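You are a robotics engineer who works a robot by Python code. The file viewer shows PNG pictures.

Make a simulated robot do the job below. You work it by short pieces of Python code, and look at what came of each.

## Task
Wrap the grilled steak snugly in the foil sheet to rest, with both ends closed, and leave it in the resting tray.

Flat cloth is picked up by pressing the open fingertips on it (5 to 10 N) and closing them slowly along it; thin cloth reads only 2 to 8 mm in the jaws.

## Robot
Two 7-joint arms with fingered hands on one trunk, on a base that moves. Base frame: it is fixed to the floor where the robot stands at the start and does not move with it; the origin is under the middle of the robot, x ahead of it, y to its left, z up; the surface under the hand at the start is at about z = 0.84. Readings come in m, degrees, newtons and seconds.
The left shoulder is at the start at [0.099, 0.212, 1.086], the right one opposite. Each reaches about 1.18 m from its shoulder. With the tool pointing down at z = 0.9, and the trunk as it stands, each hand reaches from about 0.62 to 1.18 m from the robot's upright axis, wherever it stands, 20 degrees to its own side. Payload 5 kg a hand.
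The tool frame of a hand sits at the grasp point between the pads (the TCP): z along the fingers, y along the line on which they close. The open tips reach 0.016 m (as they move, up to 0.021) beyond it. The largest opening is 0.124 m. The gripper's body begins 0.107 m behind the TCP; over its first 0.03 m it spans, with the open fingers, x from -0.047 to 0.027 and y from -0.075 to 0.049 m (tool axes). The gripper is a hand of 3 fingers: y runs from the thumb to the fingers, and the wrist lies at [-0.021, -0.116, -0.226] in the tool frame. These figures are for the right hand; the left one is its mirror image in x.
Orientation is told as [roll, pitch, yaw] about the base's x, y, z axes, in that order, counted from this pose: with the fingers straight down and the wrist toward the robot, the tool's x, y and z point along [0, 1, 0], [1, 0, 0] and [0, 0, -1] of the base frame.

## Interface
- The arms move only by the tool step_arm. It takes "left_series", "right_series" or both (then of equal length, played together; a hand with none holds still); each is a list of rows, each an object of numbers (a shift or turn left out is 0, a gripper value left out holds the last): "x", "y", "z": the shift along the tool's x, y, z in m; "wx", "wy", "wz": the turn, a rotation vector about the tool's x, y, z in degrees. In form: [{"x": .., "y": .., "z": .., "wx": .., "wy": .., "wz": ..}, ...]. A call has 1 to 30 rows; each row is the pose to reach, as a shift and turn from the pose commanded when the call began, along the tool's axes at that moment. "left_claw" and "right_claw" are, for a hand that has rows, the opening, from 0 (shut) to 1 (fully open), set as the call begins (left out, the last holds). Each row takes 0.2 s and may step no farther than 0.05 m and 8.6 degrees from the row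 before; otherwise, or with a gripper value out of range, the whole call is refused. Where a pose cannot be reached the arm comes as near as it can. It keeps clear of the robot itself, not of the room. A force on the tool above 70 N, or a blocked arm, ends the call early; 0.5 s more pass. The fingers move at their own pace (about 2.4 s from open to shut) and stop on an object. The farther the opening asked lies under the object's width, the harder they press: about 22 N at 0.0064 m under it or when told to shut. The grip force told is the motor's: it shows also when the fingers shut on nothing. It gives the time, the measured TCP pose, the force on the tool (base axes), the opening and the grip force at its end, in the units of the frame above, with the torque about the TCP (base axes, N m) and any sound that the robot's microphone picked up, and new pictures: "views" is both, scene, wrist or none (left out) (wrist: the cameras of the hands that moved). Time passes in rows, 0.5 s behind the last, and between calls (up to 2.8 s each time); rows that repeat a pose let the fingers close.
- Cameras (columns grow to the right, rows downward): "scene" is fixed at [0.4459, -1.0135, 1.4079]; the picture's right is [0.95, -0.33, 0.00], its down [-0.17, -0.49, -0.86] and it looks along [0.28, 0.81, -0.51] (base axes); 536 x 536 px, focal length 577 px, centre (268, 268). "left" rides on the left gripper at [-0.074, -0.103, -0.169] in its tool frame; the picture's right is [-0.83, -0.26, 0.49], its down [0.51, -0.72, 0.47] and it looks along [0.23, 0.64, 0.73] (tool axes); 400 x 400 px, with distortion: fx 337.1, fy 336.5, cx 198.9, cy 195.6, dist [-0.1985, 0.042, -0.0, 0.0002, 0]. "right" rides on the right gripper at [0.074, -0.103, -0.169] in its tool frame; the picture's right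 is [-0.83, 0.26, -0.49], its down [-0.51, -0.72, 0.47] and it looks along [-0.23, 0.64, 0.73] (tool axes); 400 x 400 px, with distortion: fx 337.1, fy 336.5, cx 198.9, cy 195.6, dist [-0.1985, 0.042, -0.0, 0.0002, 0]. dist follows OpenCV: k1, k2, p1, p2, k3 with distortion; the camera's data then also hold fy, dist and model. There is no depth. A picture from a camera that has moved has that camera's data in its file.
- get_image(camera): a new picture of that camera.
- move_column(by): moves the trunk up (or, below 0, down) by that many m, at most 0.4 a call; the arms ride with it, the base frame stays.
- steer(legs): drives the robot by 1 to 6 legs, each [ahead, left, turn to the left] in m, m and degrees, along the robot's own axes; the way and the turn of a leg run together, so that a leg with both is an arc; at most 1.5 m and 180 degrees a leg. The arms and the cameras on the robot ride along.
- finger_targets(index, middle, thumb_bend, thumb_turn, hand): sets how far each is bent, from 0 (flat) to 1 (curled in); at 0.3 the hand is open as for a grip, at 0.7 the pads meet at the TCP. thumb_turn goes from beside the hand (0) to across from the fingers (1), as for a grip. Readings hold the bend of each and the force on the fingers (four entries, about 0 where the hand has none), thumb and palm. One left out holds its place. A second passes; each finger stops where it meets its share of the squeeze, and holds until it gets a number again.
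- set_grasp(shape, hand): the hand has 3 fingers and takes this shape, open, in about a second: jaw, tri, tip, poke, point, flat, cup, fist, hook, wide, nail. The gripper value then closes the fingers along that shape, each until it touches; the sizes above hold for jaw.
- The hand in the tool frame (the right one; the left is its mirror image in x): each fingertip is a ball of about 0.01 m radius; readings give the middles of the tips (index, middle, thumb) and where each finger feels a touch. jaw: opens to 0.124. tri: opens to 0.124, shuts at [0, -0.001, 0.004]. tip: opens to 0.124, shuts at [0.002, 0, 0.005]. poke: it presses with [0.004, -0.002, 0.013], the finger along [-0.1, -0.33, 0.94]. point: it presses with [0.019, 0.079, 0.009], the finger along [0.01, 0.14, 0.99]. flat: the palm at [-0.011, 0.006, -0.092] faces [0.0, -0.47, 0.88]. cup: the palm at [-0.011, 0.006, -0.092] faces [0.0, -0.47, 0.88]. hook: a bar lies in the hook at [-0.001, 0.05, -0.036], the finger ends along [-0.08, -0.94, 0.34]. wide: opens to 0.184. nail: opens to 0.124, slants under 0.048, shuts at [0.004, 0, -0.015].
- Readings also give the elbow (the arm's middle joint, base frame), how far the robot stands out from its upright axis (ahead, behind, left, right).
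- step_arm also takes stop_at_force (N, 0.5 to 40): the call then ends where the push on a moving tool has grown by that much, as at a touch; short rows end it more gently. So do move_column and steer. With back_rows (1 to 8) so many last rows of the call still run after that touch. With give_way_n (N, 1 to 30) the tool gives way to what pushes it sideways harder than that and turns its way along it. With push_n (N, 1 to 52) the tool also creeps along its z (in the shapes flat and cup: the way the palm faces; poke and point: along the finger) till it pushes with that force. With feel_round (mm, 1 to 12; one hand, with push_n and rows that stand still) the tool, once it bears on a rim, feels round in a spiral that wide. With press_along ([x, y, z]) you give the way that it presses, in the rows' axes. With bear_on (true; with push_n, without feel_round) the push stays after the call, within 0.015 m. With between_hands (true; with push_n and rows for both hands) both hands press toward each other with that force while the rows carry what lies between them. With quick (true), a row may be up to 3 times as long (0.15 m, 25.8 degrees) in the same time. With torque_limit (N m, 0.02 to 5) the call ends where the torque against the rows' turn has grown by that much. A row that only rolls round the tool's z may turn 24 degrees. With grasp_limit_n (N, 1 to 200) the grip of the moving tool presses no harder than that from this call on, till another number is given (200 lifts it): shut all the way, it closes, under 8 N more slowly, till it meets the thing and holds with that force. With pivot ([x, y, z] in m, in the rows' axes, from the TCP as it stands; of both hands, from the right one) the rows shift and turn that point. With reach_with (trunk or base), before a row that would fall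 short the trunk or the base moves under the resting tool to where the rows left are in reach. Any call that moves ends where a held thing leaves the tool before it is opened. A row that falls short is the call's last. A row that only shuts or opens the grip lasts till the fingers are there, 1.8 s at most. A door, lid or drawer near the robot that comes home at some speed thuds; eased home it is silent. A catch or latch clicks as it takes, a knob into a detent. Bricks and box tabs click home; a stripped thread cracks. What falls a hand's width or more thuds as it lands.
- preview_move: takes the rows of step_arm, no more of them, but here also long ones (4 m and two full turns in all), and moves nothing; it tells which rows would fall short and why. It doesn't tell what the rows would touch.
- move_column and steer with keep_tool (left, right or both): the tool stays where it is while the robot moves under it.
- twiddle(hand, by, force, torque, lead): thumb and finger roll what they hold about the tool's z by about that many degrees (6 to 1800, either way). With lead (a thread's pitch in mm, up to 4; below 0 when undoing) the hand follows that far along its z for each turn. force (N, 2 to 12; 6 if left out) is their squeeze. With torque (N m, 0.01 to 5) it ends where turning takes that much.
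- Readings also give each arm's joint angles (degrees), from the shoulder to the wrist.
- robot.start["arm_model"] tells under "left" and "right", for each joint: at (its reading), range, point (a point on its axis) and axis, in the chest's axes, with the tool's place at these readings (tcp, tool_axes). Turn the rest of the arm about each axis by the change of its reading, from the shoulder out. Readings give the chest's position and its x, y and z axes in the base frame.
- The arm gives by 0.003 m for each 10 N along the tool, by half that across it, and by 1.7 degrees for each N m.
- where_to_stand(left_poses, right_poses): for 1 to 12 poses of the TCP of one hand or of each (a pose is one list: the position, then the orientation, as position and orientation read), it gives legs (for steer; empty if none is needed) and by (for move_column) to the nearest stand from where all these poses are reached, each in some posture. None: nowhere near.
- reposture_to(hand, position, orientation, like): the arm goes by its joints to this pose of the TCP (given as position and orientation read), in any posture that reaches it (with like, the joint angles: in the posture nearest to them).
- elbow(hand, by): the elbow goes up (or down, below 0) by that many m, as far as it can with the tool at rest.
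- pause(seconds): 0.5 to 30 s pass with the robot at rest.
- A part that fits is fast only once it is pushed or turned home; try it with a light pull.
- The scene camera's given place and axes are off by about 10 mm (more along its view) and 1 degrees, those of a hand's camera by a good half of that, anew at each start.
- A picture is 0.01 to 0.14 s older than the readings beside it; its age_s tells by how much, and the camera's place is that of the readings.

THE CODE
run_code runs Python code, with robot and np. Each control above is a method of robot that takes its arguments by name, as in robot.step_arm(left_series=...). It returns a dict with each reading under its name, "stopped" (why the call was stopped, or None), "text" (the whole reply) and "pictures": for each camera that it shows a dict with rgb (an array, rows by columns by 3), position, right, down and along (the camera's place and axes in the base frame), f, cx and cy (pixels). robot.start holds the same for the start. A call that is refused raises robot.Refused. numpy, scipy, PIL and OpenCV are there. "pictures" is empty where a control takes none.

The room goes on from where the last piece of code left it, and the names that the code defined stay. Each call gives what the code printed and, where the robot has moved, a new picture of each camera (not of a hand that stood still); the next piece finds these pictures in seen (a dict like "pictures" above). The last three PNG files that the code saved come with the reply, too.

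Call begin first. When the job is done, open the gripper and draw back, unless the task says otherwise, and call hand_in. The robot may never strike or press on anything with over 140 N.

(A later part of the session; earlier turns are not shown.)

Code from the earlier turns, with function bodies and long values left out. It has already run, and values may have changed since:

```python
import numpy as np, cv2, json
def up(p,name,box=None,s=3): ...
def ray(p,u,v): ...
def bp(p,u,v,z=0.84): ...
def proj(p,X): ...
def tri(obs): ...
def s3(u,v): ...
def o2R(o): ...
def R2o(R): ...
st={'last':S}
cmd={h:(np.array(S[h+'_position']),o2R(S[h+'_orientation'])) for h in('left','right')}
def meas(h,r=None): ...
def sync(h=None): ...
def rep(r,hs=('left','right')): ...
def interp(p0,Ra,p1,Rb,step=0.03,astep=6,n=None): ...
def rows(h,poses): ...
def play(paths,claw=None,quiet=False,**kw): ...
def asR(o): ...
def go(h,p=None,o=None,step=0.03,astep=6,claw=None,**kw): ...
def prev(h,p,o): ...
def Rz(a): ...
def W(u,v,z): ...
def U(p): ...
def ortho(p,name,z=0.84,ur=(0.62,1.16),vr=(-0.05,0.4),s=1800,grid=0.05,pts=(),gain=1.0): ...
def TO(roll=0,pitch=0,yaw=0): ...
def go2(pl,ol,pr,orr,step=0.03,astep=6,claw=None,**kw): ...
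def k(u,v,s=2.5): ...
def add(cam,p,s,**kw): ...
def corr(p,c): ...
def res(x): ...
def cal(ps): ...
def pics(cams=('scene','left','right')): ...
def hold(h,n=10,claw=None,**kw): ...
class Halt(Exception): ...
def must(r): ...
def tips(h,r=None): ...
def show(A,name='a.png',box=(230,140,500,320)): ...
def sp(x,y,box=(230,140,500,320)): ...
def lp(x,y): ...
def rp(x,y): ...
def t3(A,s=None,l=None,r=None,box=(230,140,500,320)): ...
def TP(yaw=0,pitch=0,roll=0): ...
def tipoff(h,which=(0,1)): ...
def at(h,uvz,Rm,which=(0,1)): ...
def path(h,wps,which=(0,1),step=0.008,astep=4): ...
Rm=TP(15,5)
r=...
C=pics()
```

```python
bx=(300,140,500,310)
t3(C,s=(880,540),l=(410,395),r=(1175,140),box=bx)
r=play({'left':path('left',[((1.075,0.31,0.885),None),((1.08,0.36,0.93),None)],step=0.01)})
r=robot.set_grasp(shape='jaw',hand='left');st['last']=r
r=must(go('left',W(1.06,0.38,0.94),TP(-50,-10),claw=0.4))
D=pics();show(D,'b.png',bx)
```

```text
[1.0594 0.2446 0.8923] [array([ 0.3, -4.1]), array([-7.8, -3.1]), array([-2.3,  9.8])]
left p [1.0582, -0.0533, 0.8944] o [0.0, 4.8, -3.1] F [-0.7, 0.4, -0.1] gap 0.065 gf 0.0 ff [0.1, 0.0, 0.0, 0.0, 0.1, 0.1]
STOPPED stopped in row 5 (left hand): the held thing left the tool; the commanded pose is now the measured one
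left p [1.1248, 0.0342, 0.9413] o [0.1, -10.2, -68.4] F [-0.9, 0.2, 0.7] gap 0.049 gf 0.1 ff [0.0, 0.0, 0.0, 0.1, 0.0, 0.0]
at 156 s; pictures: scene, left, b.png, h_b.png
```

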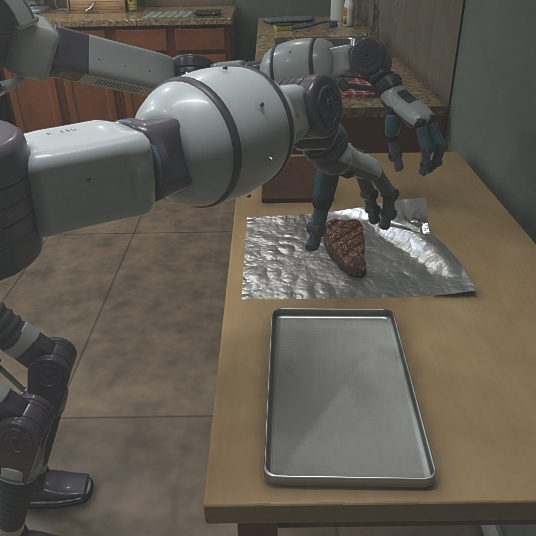

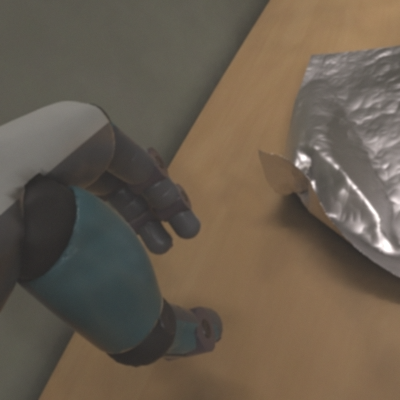

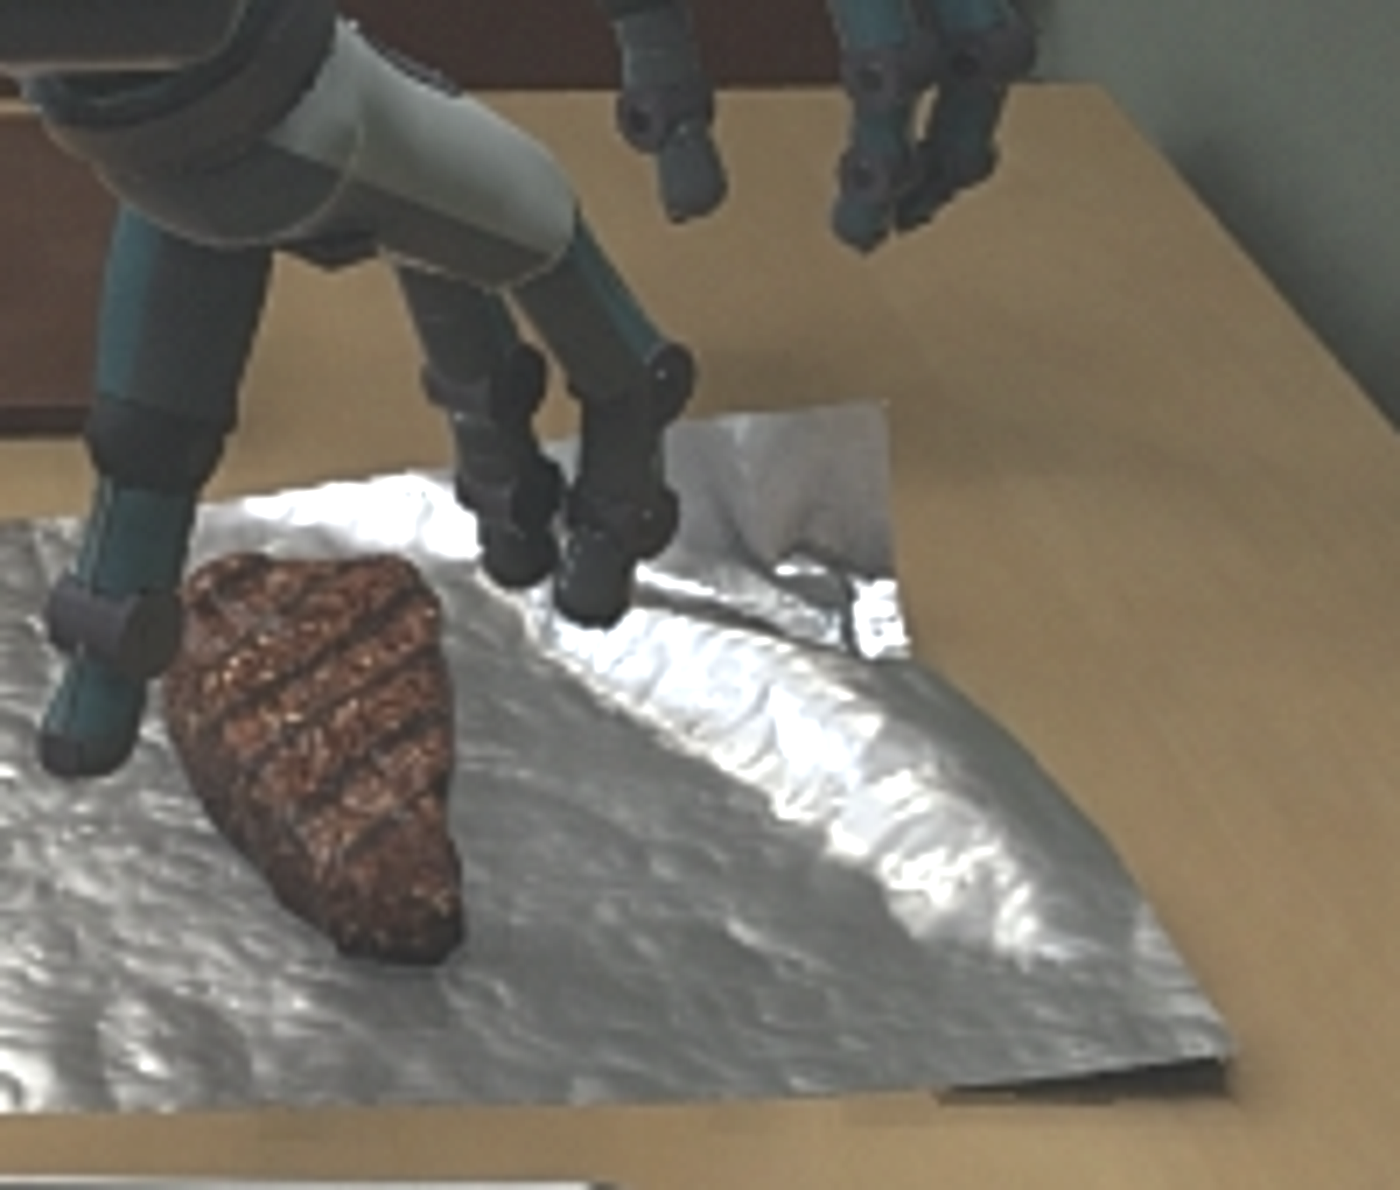

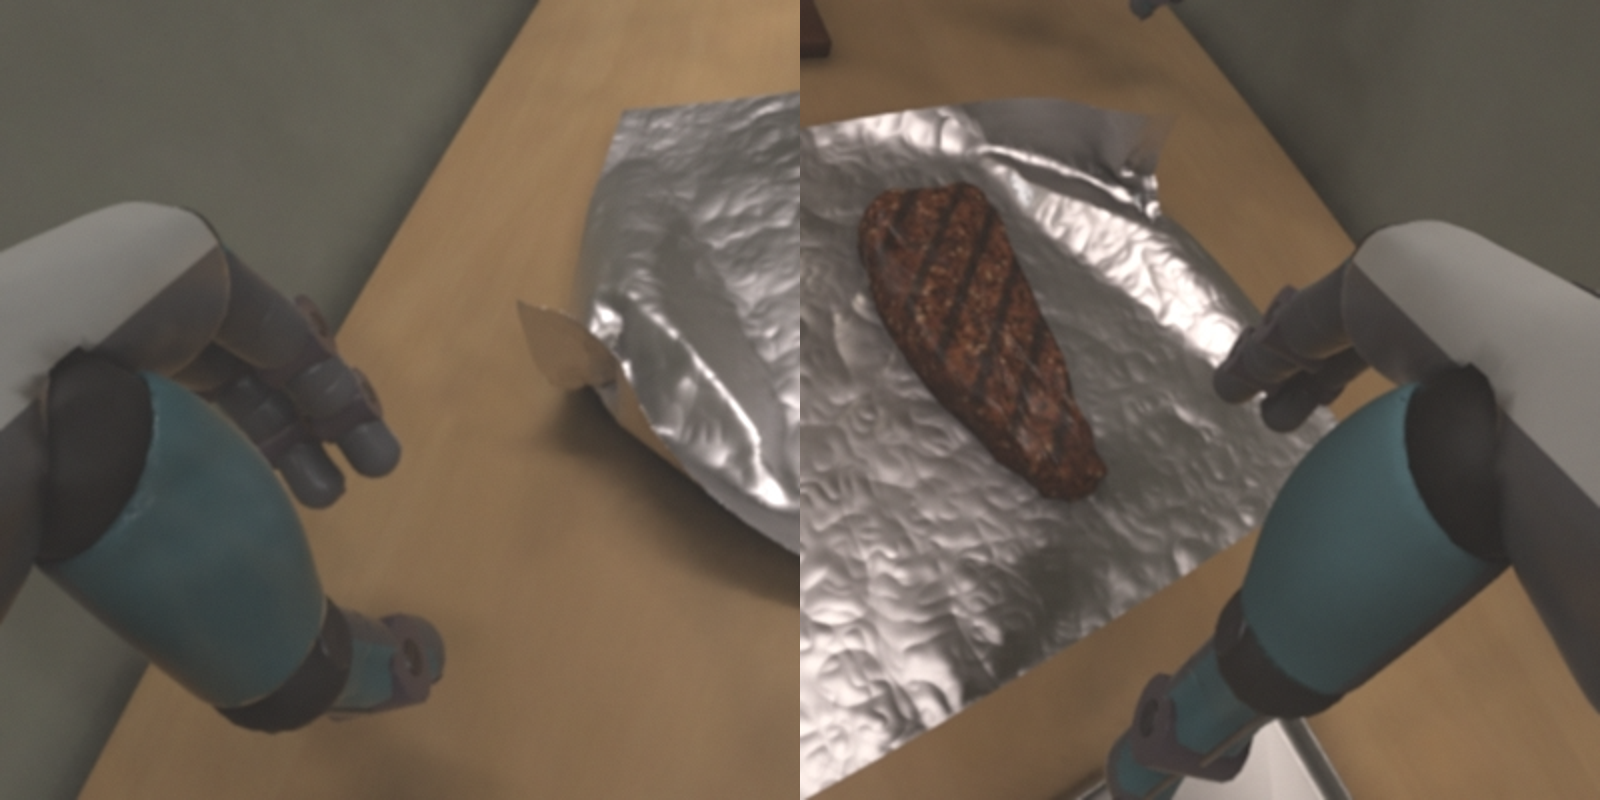

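```python
t3(D,s=(886,402),l=(517,300),r=(1172,120),box=bx)
t3(D,s=(1228,1055),l=(624,110),box=bx)
t3(D,s=(908,640),l=(600,322),r=(1156,208),box=bx)
def epi(A,src,xy,dst,zs):
    o,d=ray(A[src],*xy)
    for z in zs:
        X=o+d*(z-o[2])/d[2];q=proj(A[dst],X)[0];print(U(X),np.round(q*2+.5+([800,0] if dst=='right' else [0,0])))
epi(D,'scene',sp(745,418,bx),'left',[0.885,0.89,0.895,0.9,0.905,0.91])
r=must(go('left',W(1.05,0.29,0.95),TP(70,0),claw=0.4))
E=pics();show(E,'b.png',bx)
```

```text
[1.0596 0.2596 0.9181] [array([-0.8,  1. ]), array([1.5, 1.4]), array([ 2.5, -1.9])]
[1.0906 0.0111 0.8539] [array([-0., -0.]), array([-0.1, -0. ])]
[1.058  0.2244 0.8618] [array([-3.7, -0.5]), array([-3.7,  2.8]), array([4. , 2.2])]
[1.0391 0.329  0.885 ] [547. 495.]
[1.0361 0.3179 0.89  ] [557. 463.]
[1.0331 0.3068 0.895 ] [568. 432.]
[1.0301 0.2956 0.9   ] [578. 400.]
[1.0271 0.2845 0.905 ] [589. 368.]
[1.024  0.2734 0.91  ] [599. 337.]
left p [1.0866, -0.0493, 0.9479] o [-0.1, 0.0, 52.1] F [0.1, 0.1, -0.4] gap 0.049 gf 0.0 ff [0.1, 0.1, 0.0, 0.1, 0.0, 0.0]
at 161 s; pictures: scene, left, b.png, h_b.png
```

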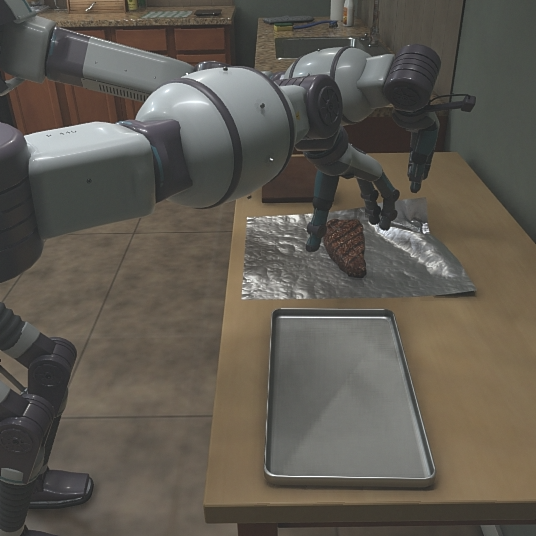

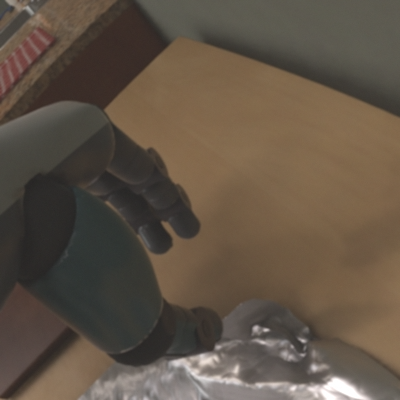

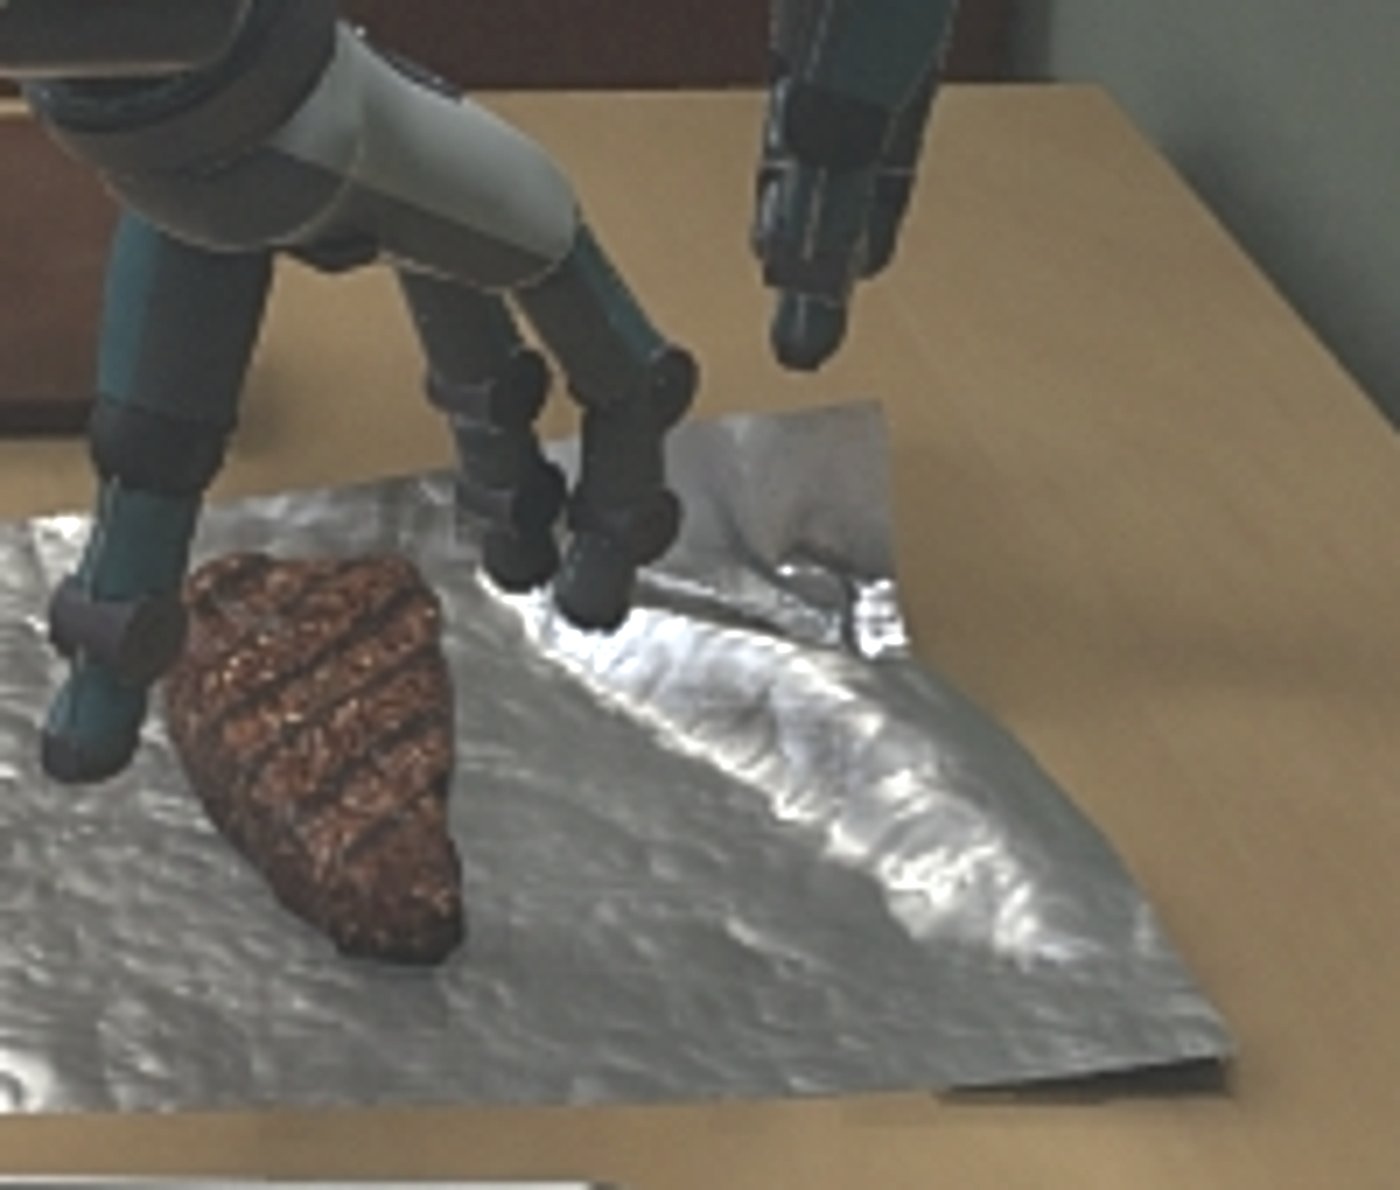

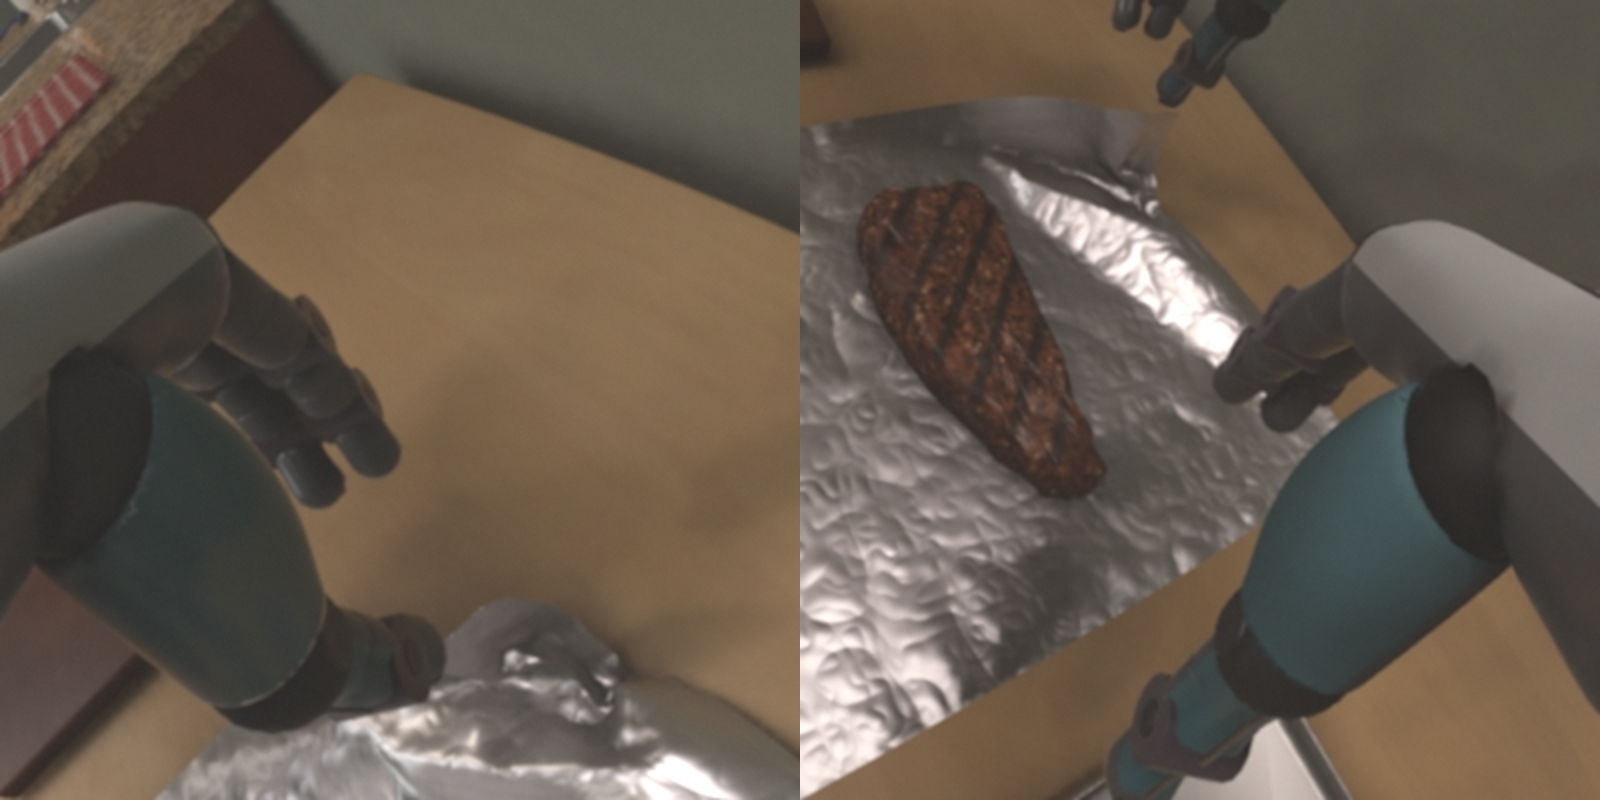

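```python
r=must(go('left',W(1.044,0.268,0.935),TP(70,0),step=0.01))
r=must(go('left',W(1.044,0.268,0.900),step=0.006))
r=hold('left',8,claw=0,grasp_limit_n=12)
E=pics();show(E,'a.png',bx)
r=go('left',W(1.058,0.310,0.925),TP(55,0),step=0.005)
E=pics();show(E,'b.png',bx)
```

```text
left p [1.0742, -0.0665, 0.9349] o [-0.2, -0.1, 51.9] F [0.1, 0.5, -0.3] gap 0.049 gf 0.1 ff [0.0, 0.0, 0.1, 0.0, 0.1, 0.1]
left p [1.075, -0.068, 0.9002] o [-0.1, -0.1, 51.9] F [0.4, 0.0, -0.5] gap 0.049 gf 0.1 ff [0.0, 0.0, 0.0, 0.1, 0.0, 0.0]
left p [1.0752, -0.0682, 0.9006] o [-0.2, -0.2, 51.8] F [0.8, -0.3, -0.2] gap 0.0 gf 11.6 ff [0.0, 0.0, 0.0, 0.0, 0.0, 0.1]
left p [1.1006, -0.0312, 0.9247] o [0.1, 0.0, 36.9] F [-0.4, -0.5, 0.1] gap 0.0 gf 12.2 ff [0.0, 0.1, 0.2, 0.0, 0.1, 0.0]
at 170 s; pictures: scene, left, h_a.png, b.png, h_b.png
```

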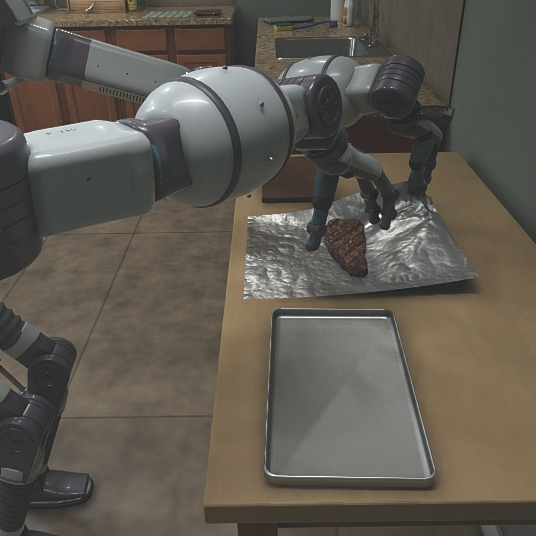

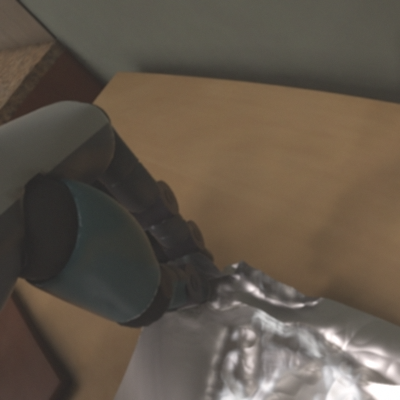

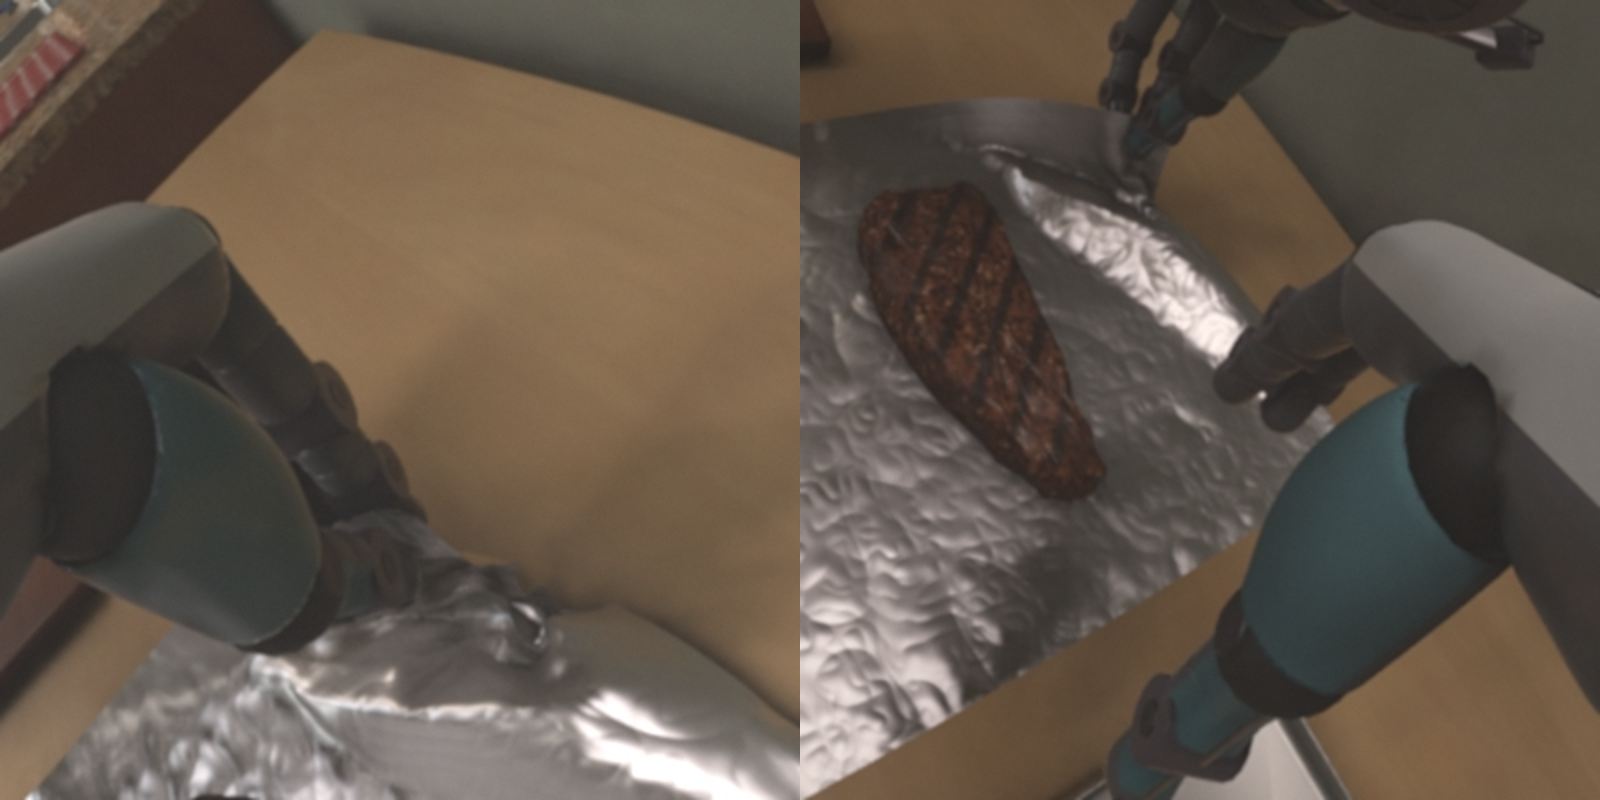

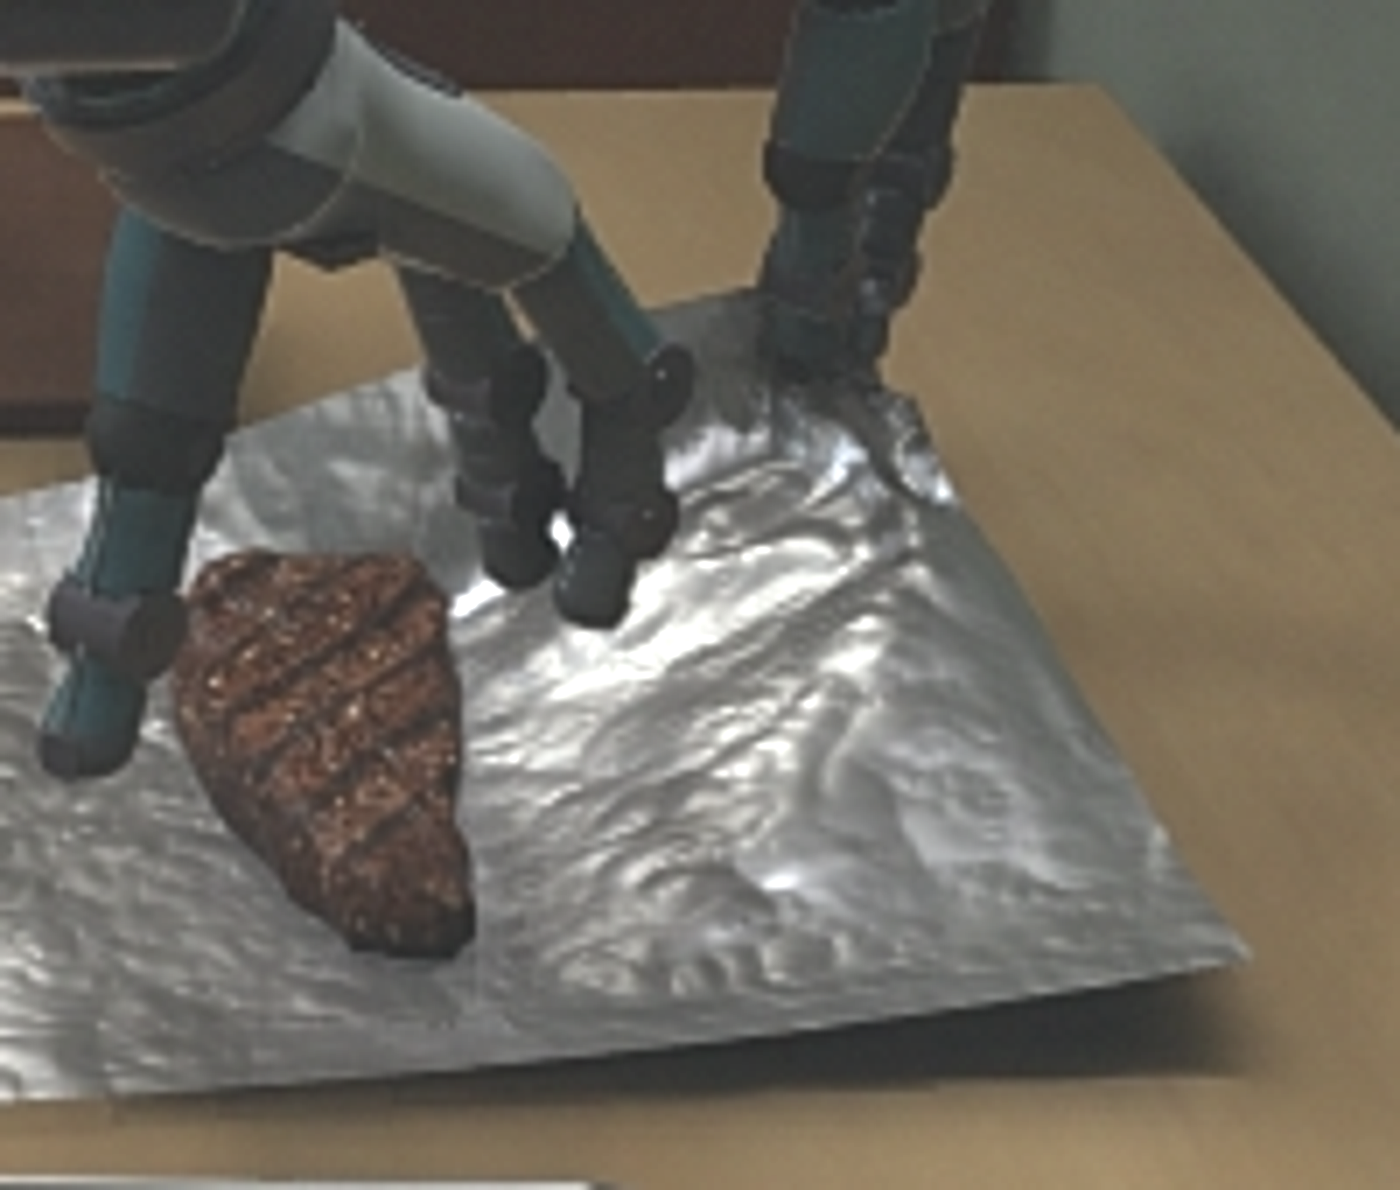

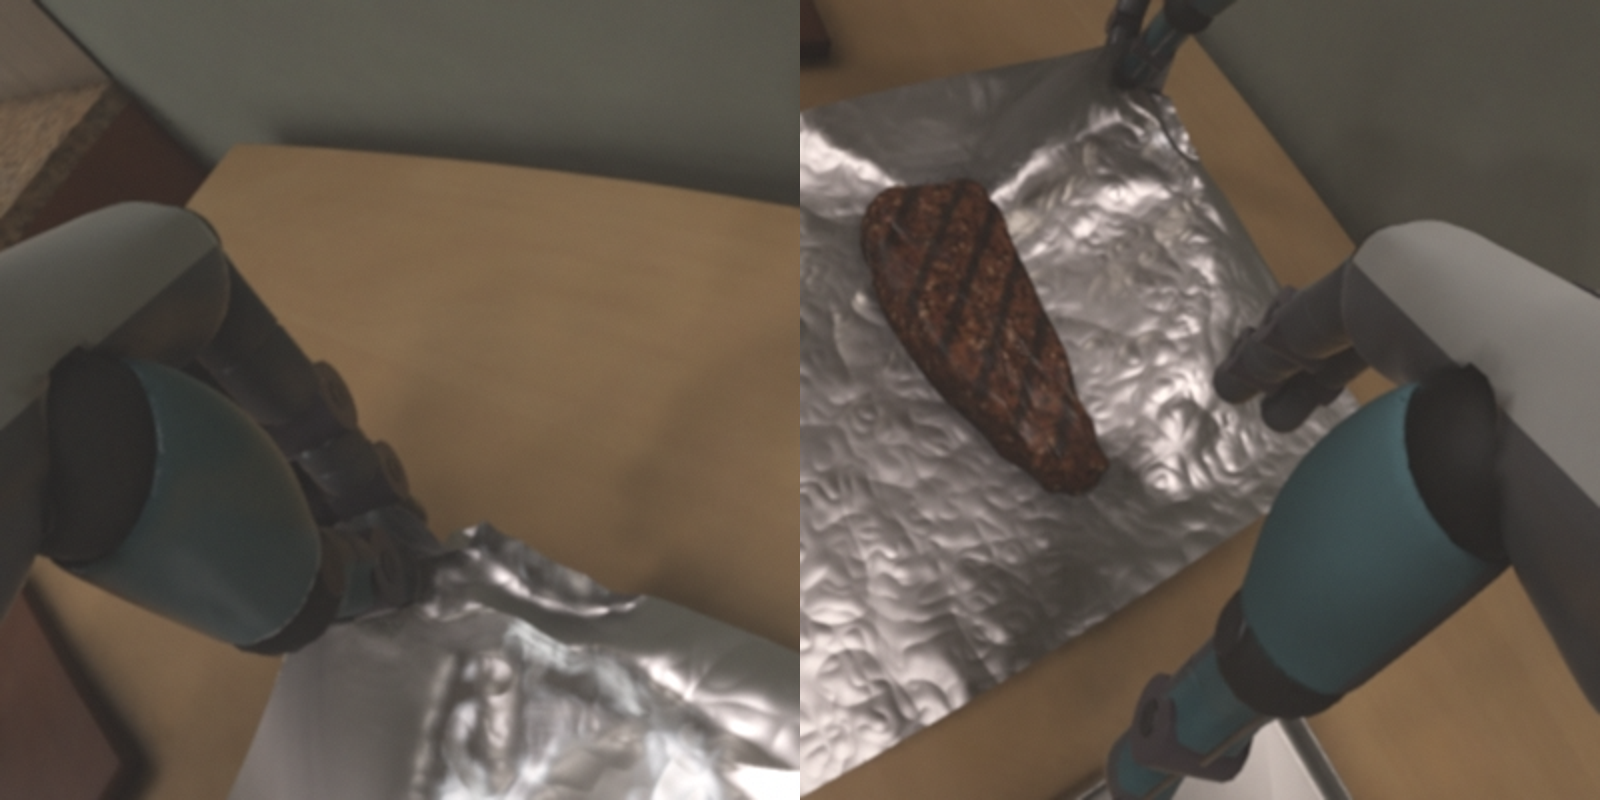

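```python
def arc(h,c,rad,a0,a1,v0,v1,R1=None,n=12):
    Ra=cmd[h][1];R1=Ra if R1 is None else R1
    Rs=[x[1] for x in interp(np.zeros(3),Ra,np.zeros(3),R1,n=n)];out=[]
    for i in range(1,n+1):
        t=i/n;a=np.radians(a0+(a1-a0)*t);rr=rad if np.isscalar(rad) else rad[0]+(rad[1]-rad[0])*t
        out.append((W(c[0]+rr*np.cos(a),v0+(v1-v0)*t,c[1]+rr*np.sin(a)),Rs[i-1]))
    return out
pl=arc('left',(0.937,0.846),0.144,33,62,0.31,0.312,TP(20,0),n=14)
r=play({'left':pl,'right':interp(*cmd['right'],W(0.90,-0.09,1.0),TP(40,0),n=14)})
E=pics();show(E,'b.png',(260,100,520,320))
```

```text
left p [1.0506, -0.0131, 0.9723] o [0.3, 0.2, 2.3] F [0.4, 0.6, -0.2] gap 0.0 gf 12.4 ff [0.0, 0.0, 0.0, 0.1, 0.1, 0.0]
right p [0.8269, -0.3655, 0.9994] o [0.1, -0.2, 21.9] F [0.1, 0.5, -0.2] gap 0.1206 gf 0.0 ff [0.0, 0.0, 0.0, 0.0, 0.0, 0.0]
at 173 s; pictures: scene, right, left, b.png, h_b.png
```

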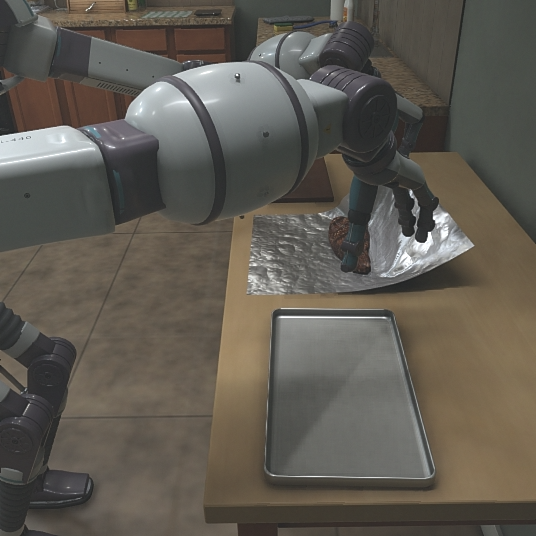

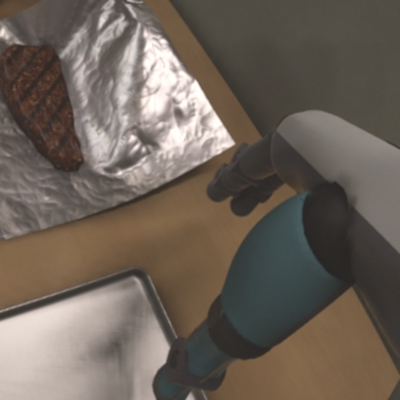

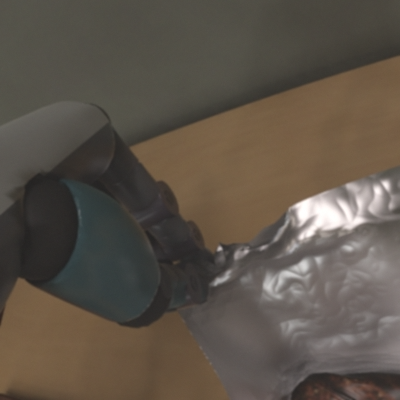

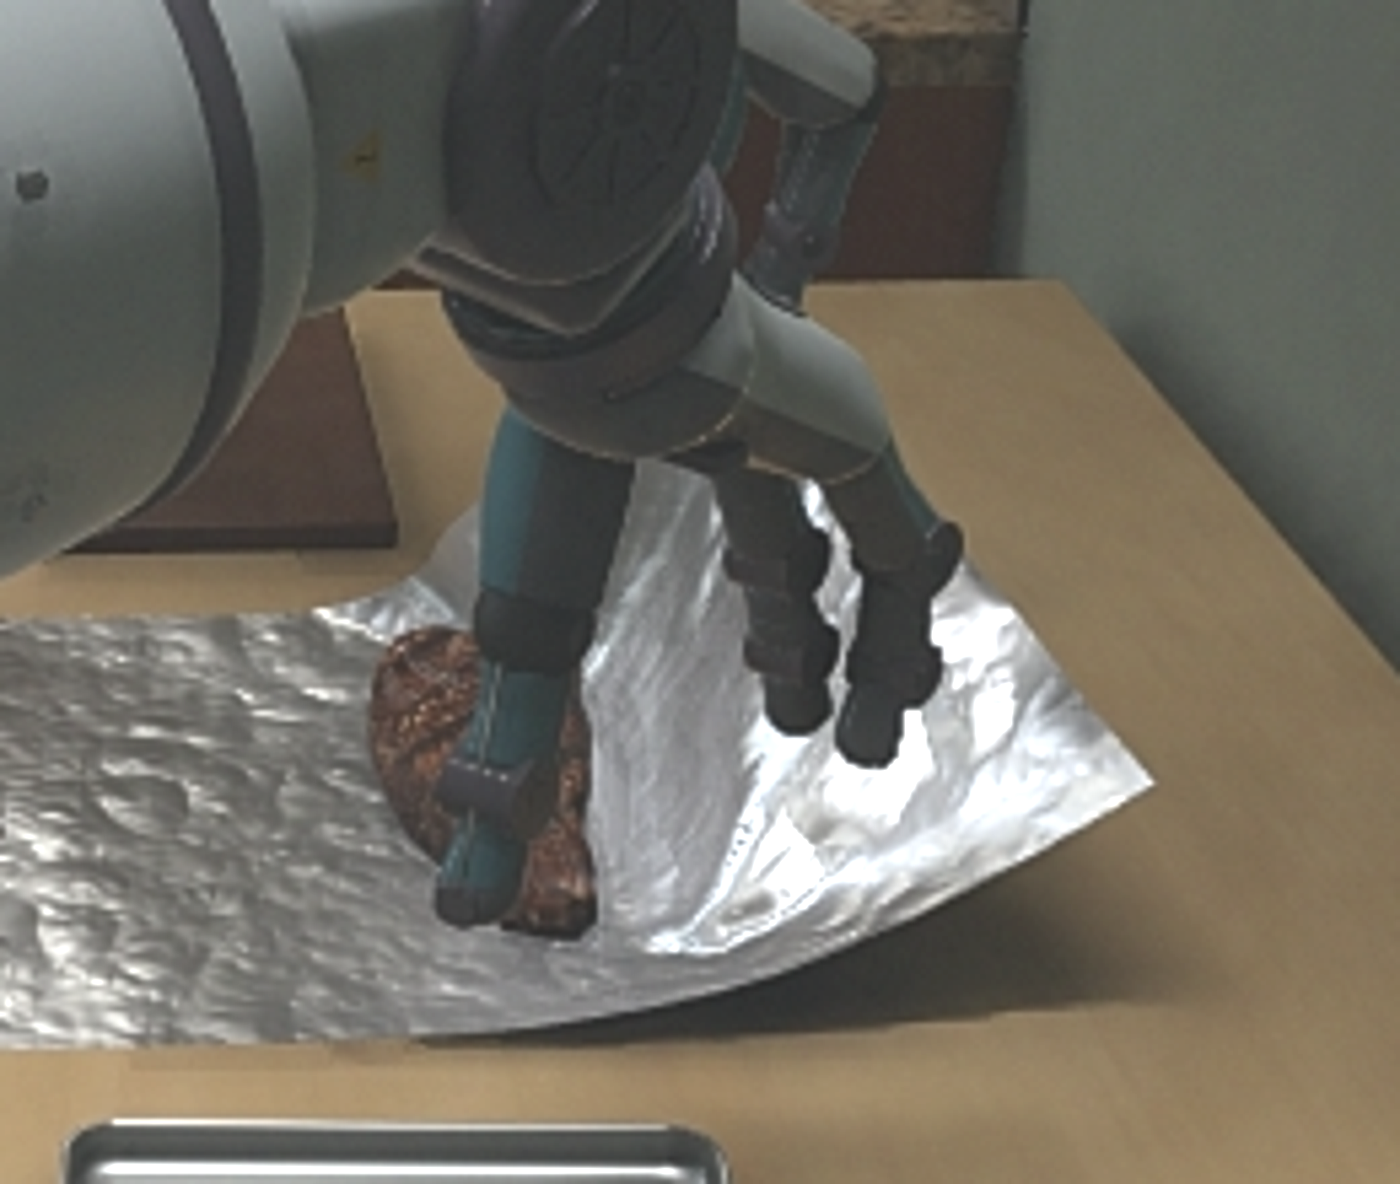

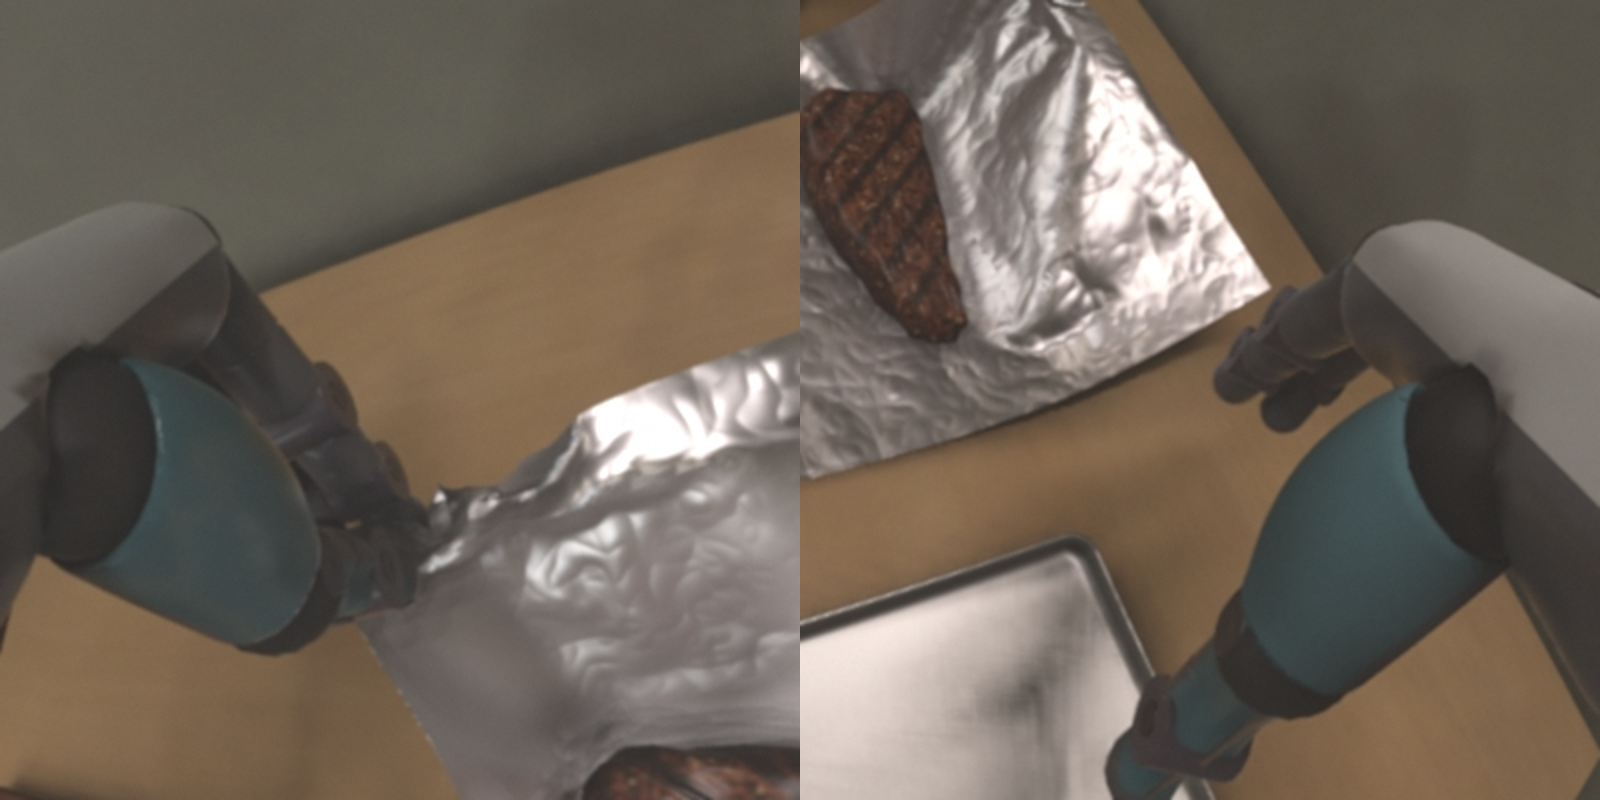

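```python
bx2=(260,100,520,320)
c=t3(E,s=(1155,784),r=(1270,289),box=bx2)
k2=t3(E,s=(1012,603),r=(1192,160),box=bx2)
print(U(bp(E['scene'],248,293,0.843)))
r=must(go('right',W(1.075,0.05,0.975),TP(0,15),claw=0.5))
print(r['right_joint angles'],tips('right'))
F=pics();show(F,'b.png',bx2)
```

```text
[1.0829 0.0325 0.9305] [array([-0.2,  0.3]), array([ 0.3, -0.3])]
[1.0599 0.1208 0.9518] [array([-0.3,  0.5]), array([ 0.5, -0.6])]
[0.698  0.0359 0.843 ]
right p [1.0377, -0.2854, 0.976] o [0.0, 15.0, -17.9] F [0.4, -0.4, 0.5] gap 0.061 gf 0.0 ff [0.1, 0.0, 0.1, 0.0, 0.0, 0.0]
[118.4, 23.4, -92.9, 55.5, 79.7, -69.8, 34.6] [[1.1127 0.0566 0.9602]
 [1.1138 0.0342 0.9605]
 [1.0346 0.0496 0.9828]]
at 176 s; pictures: scene, right, b.png, h_b.png
```

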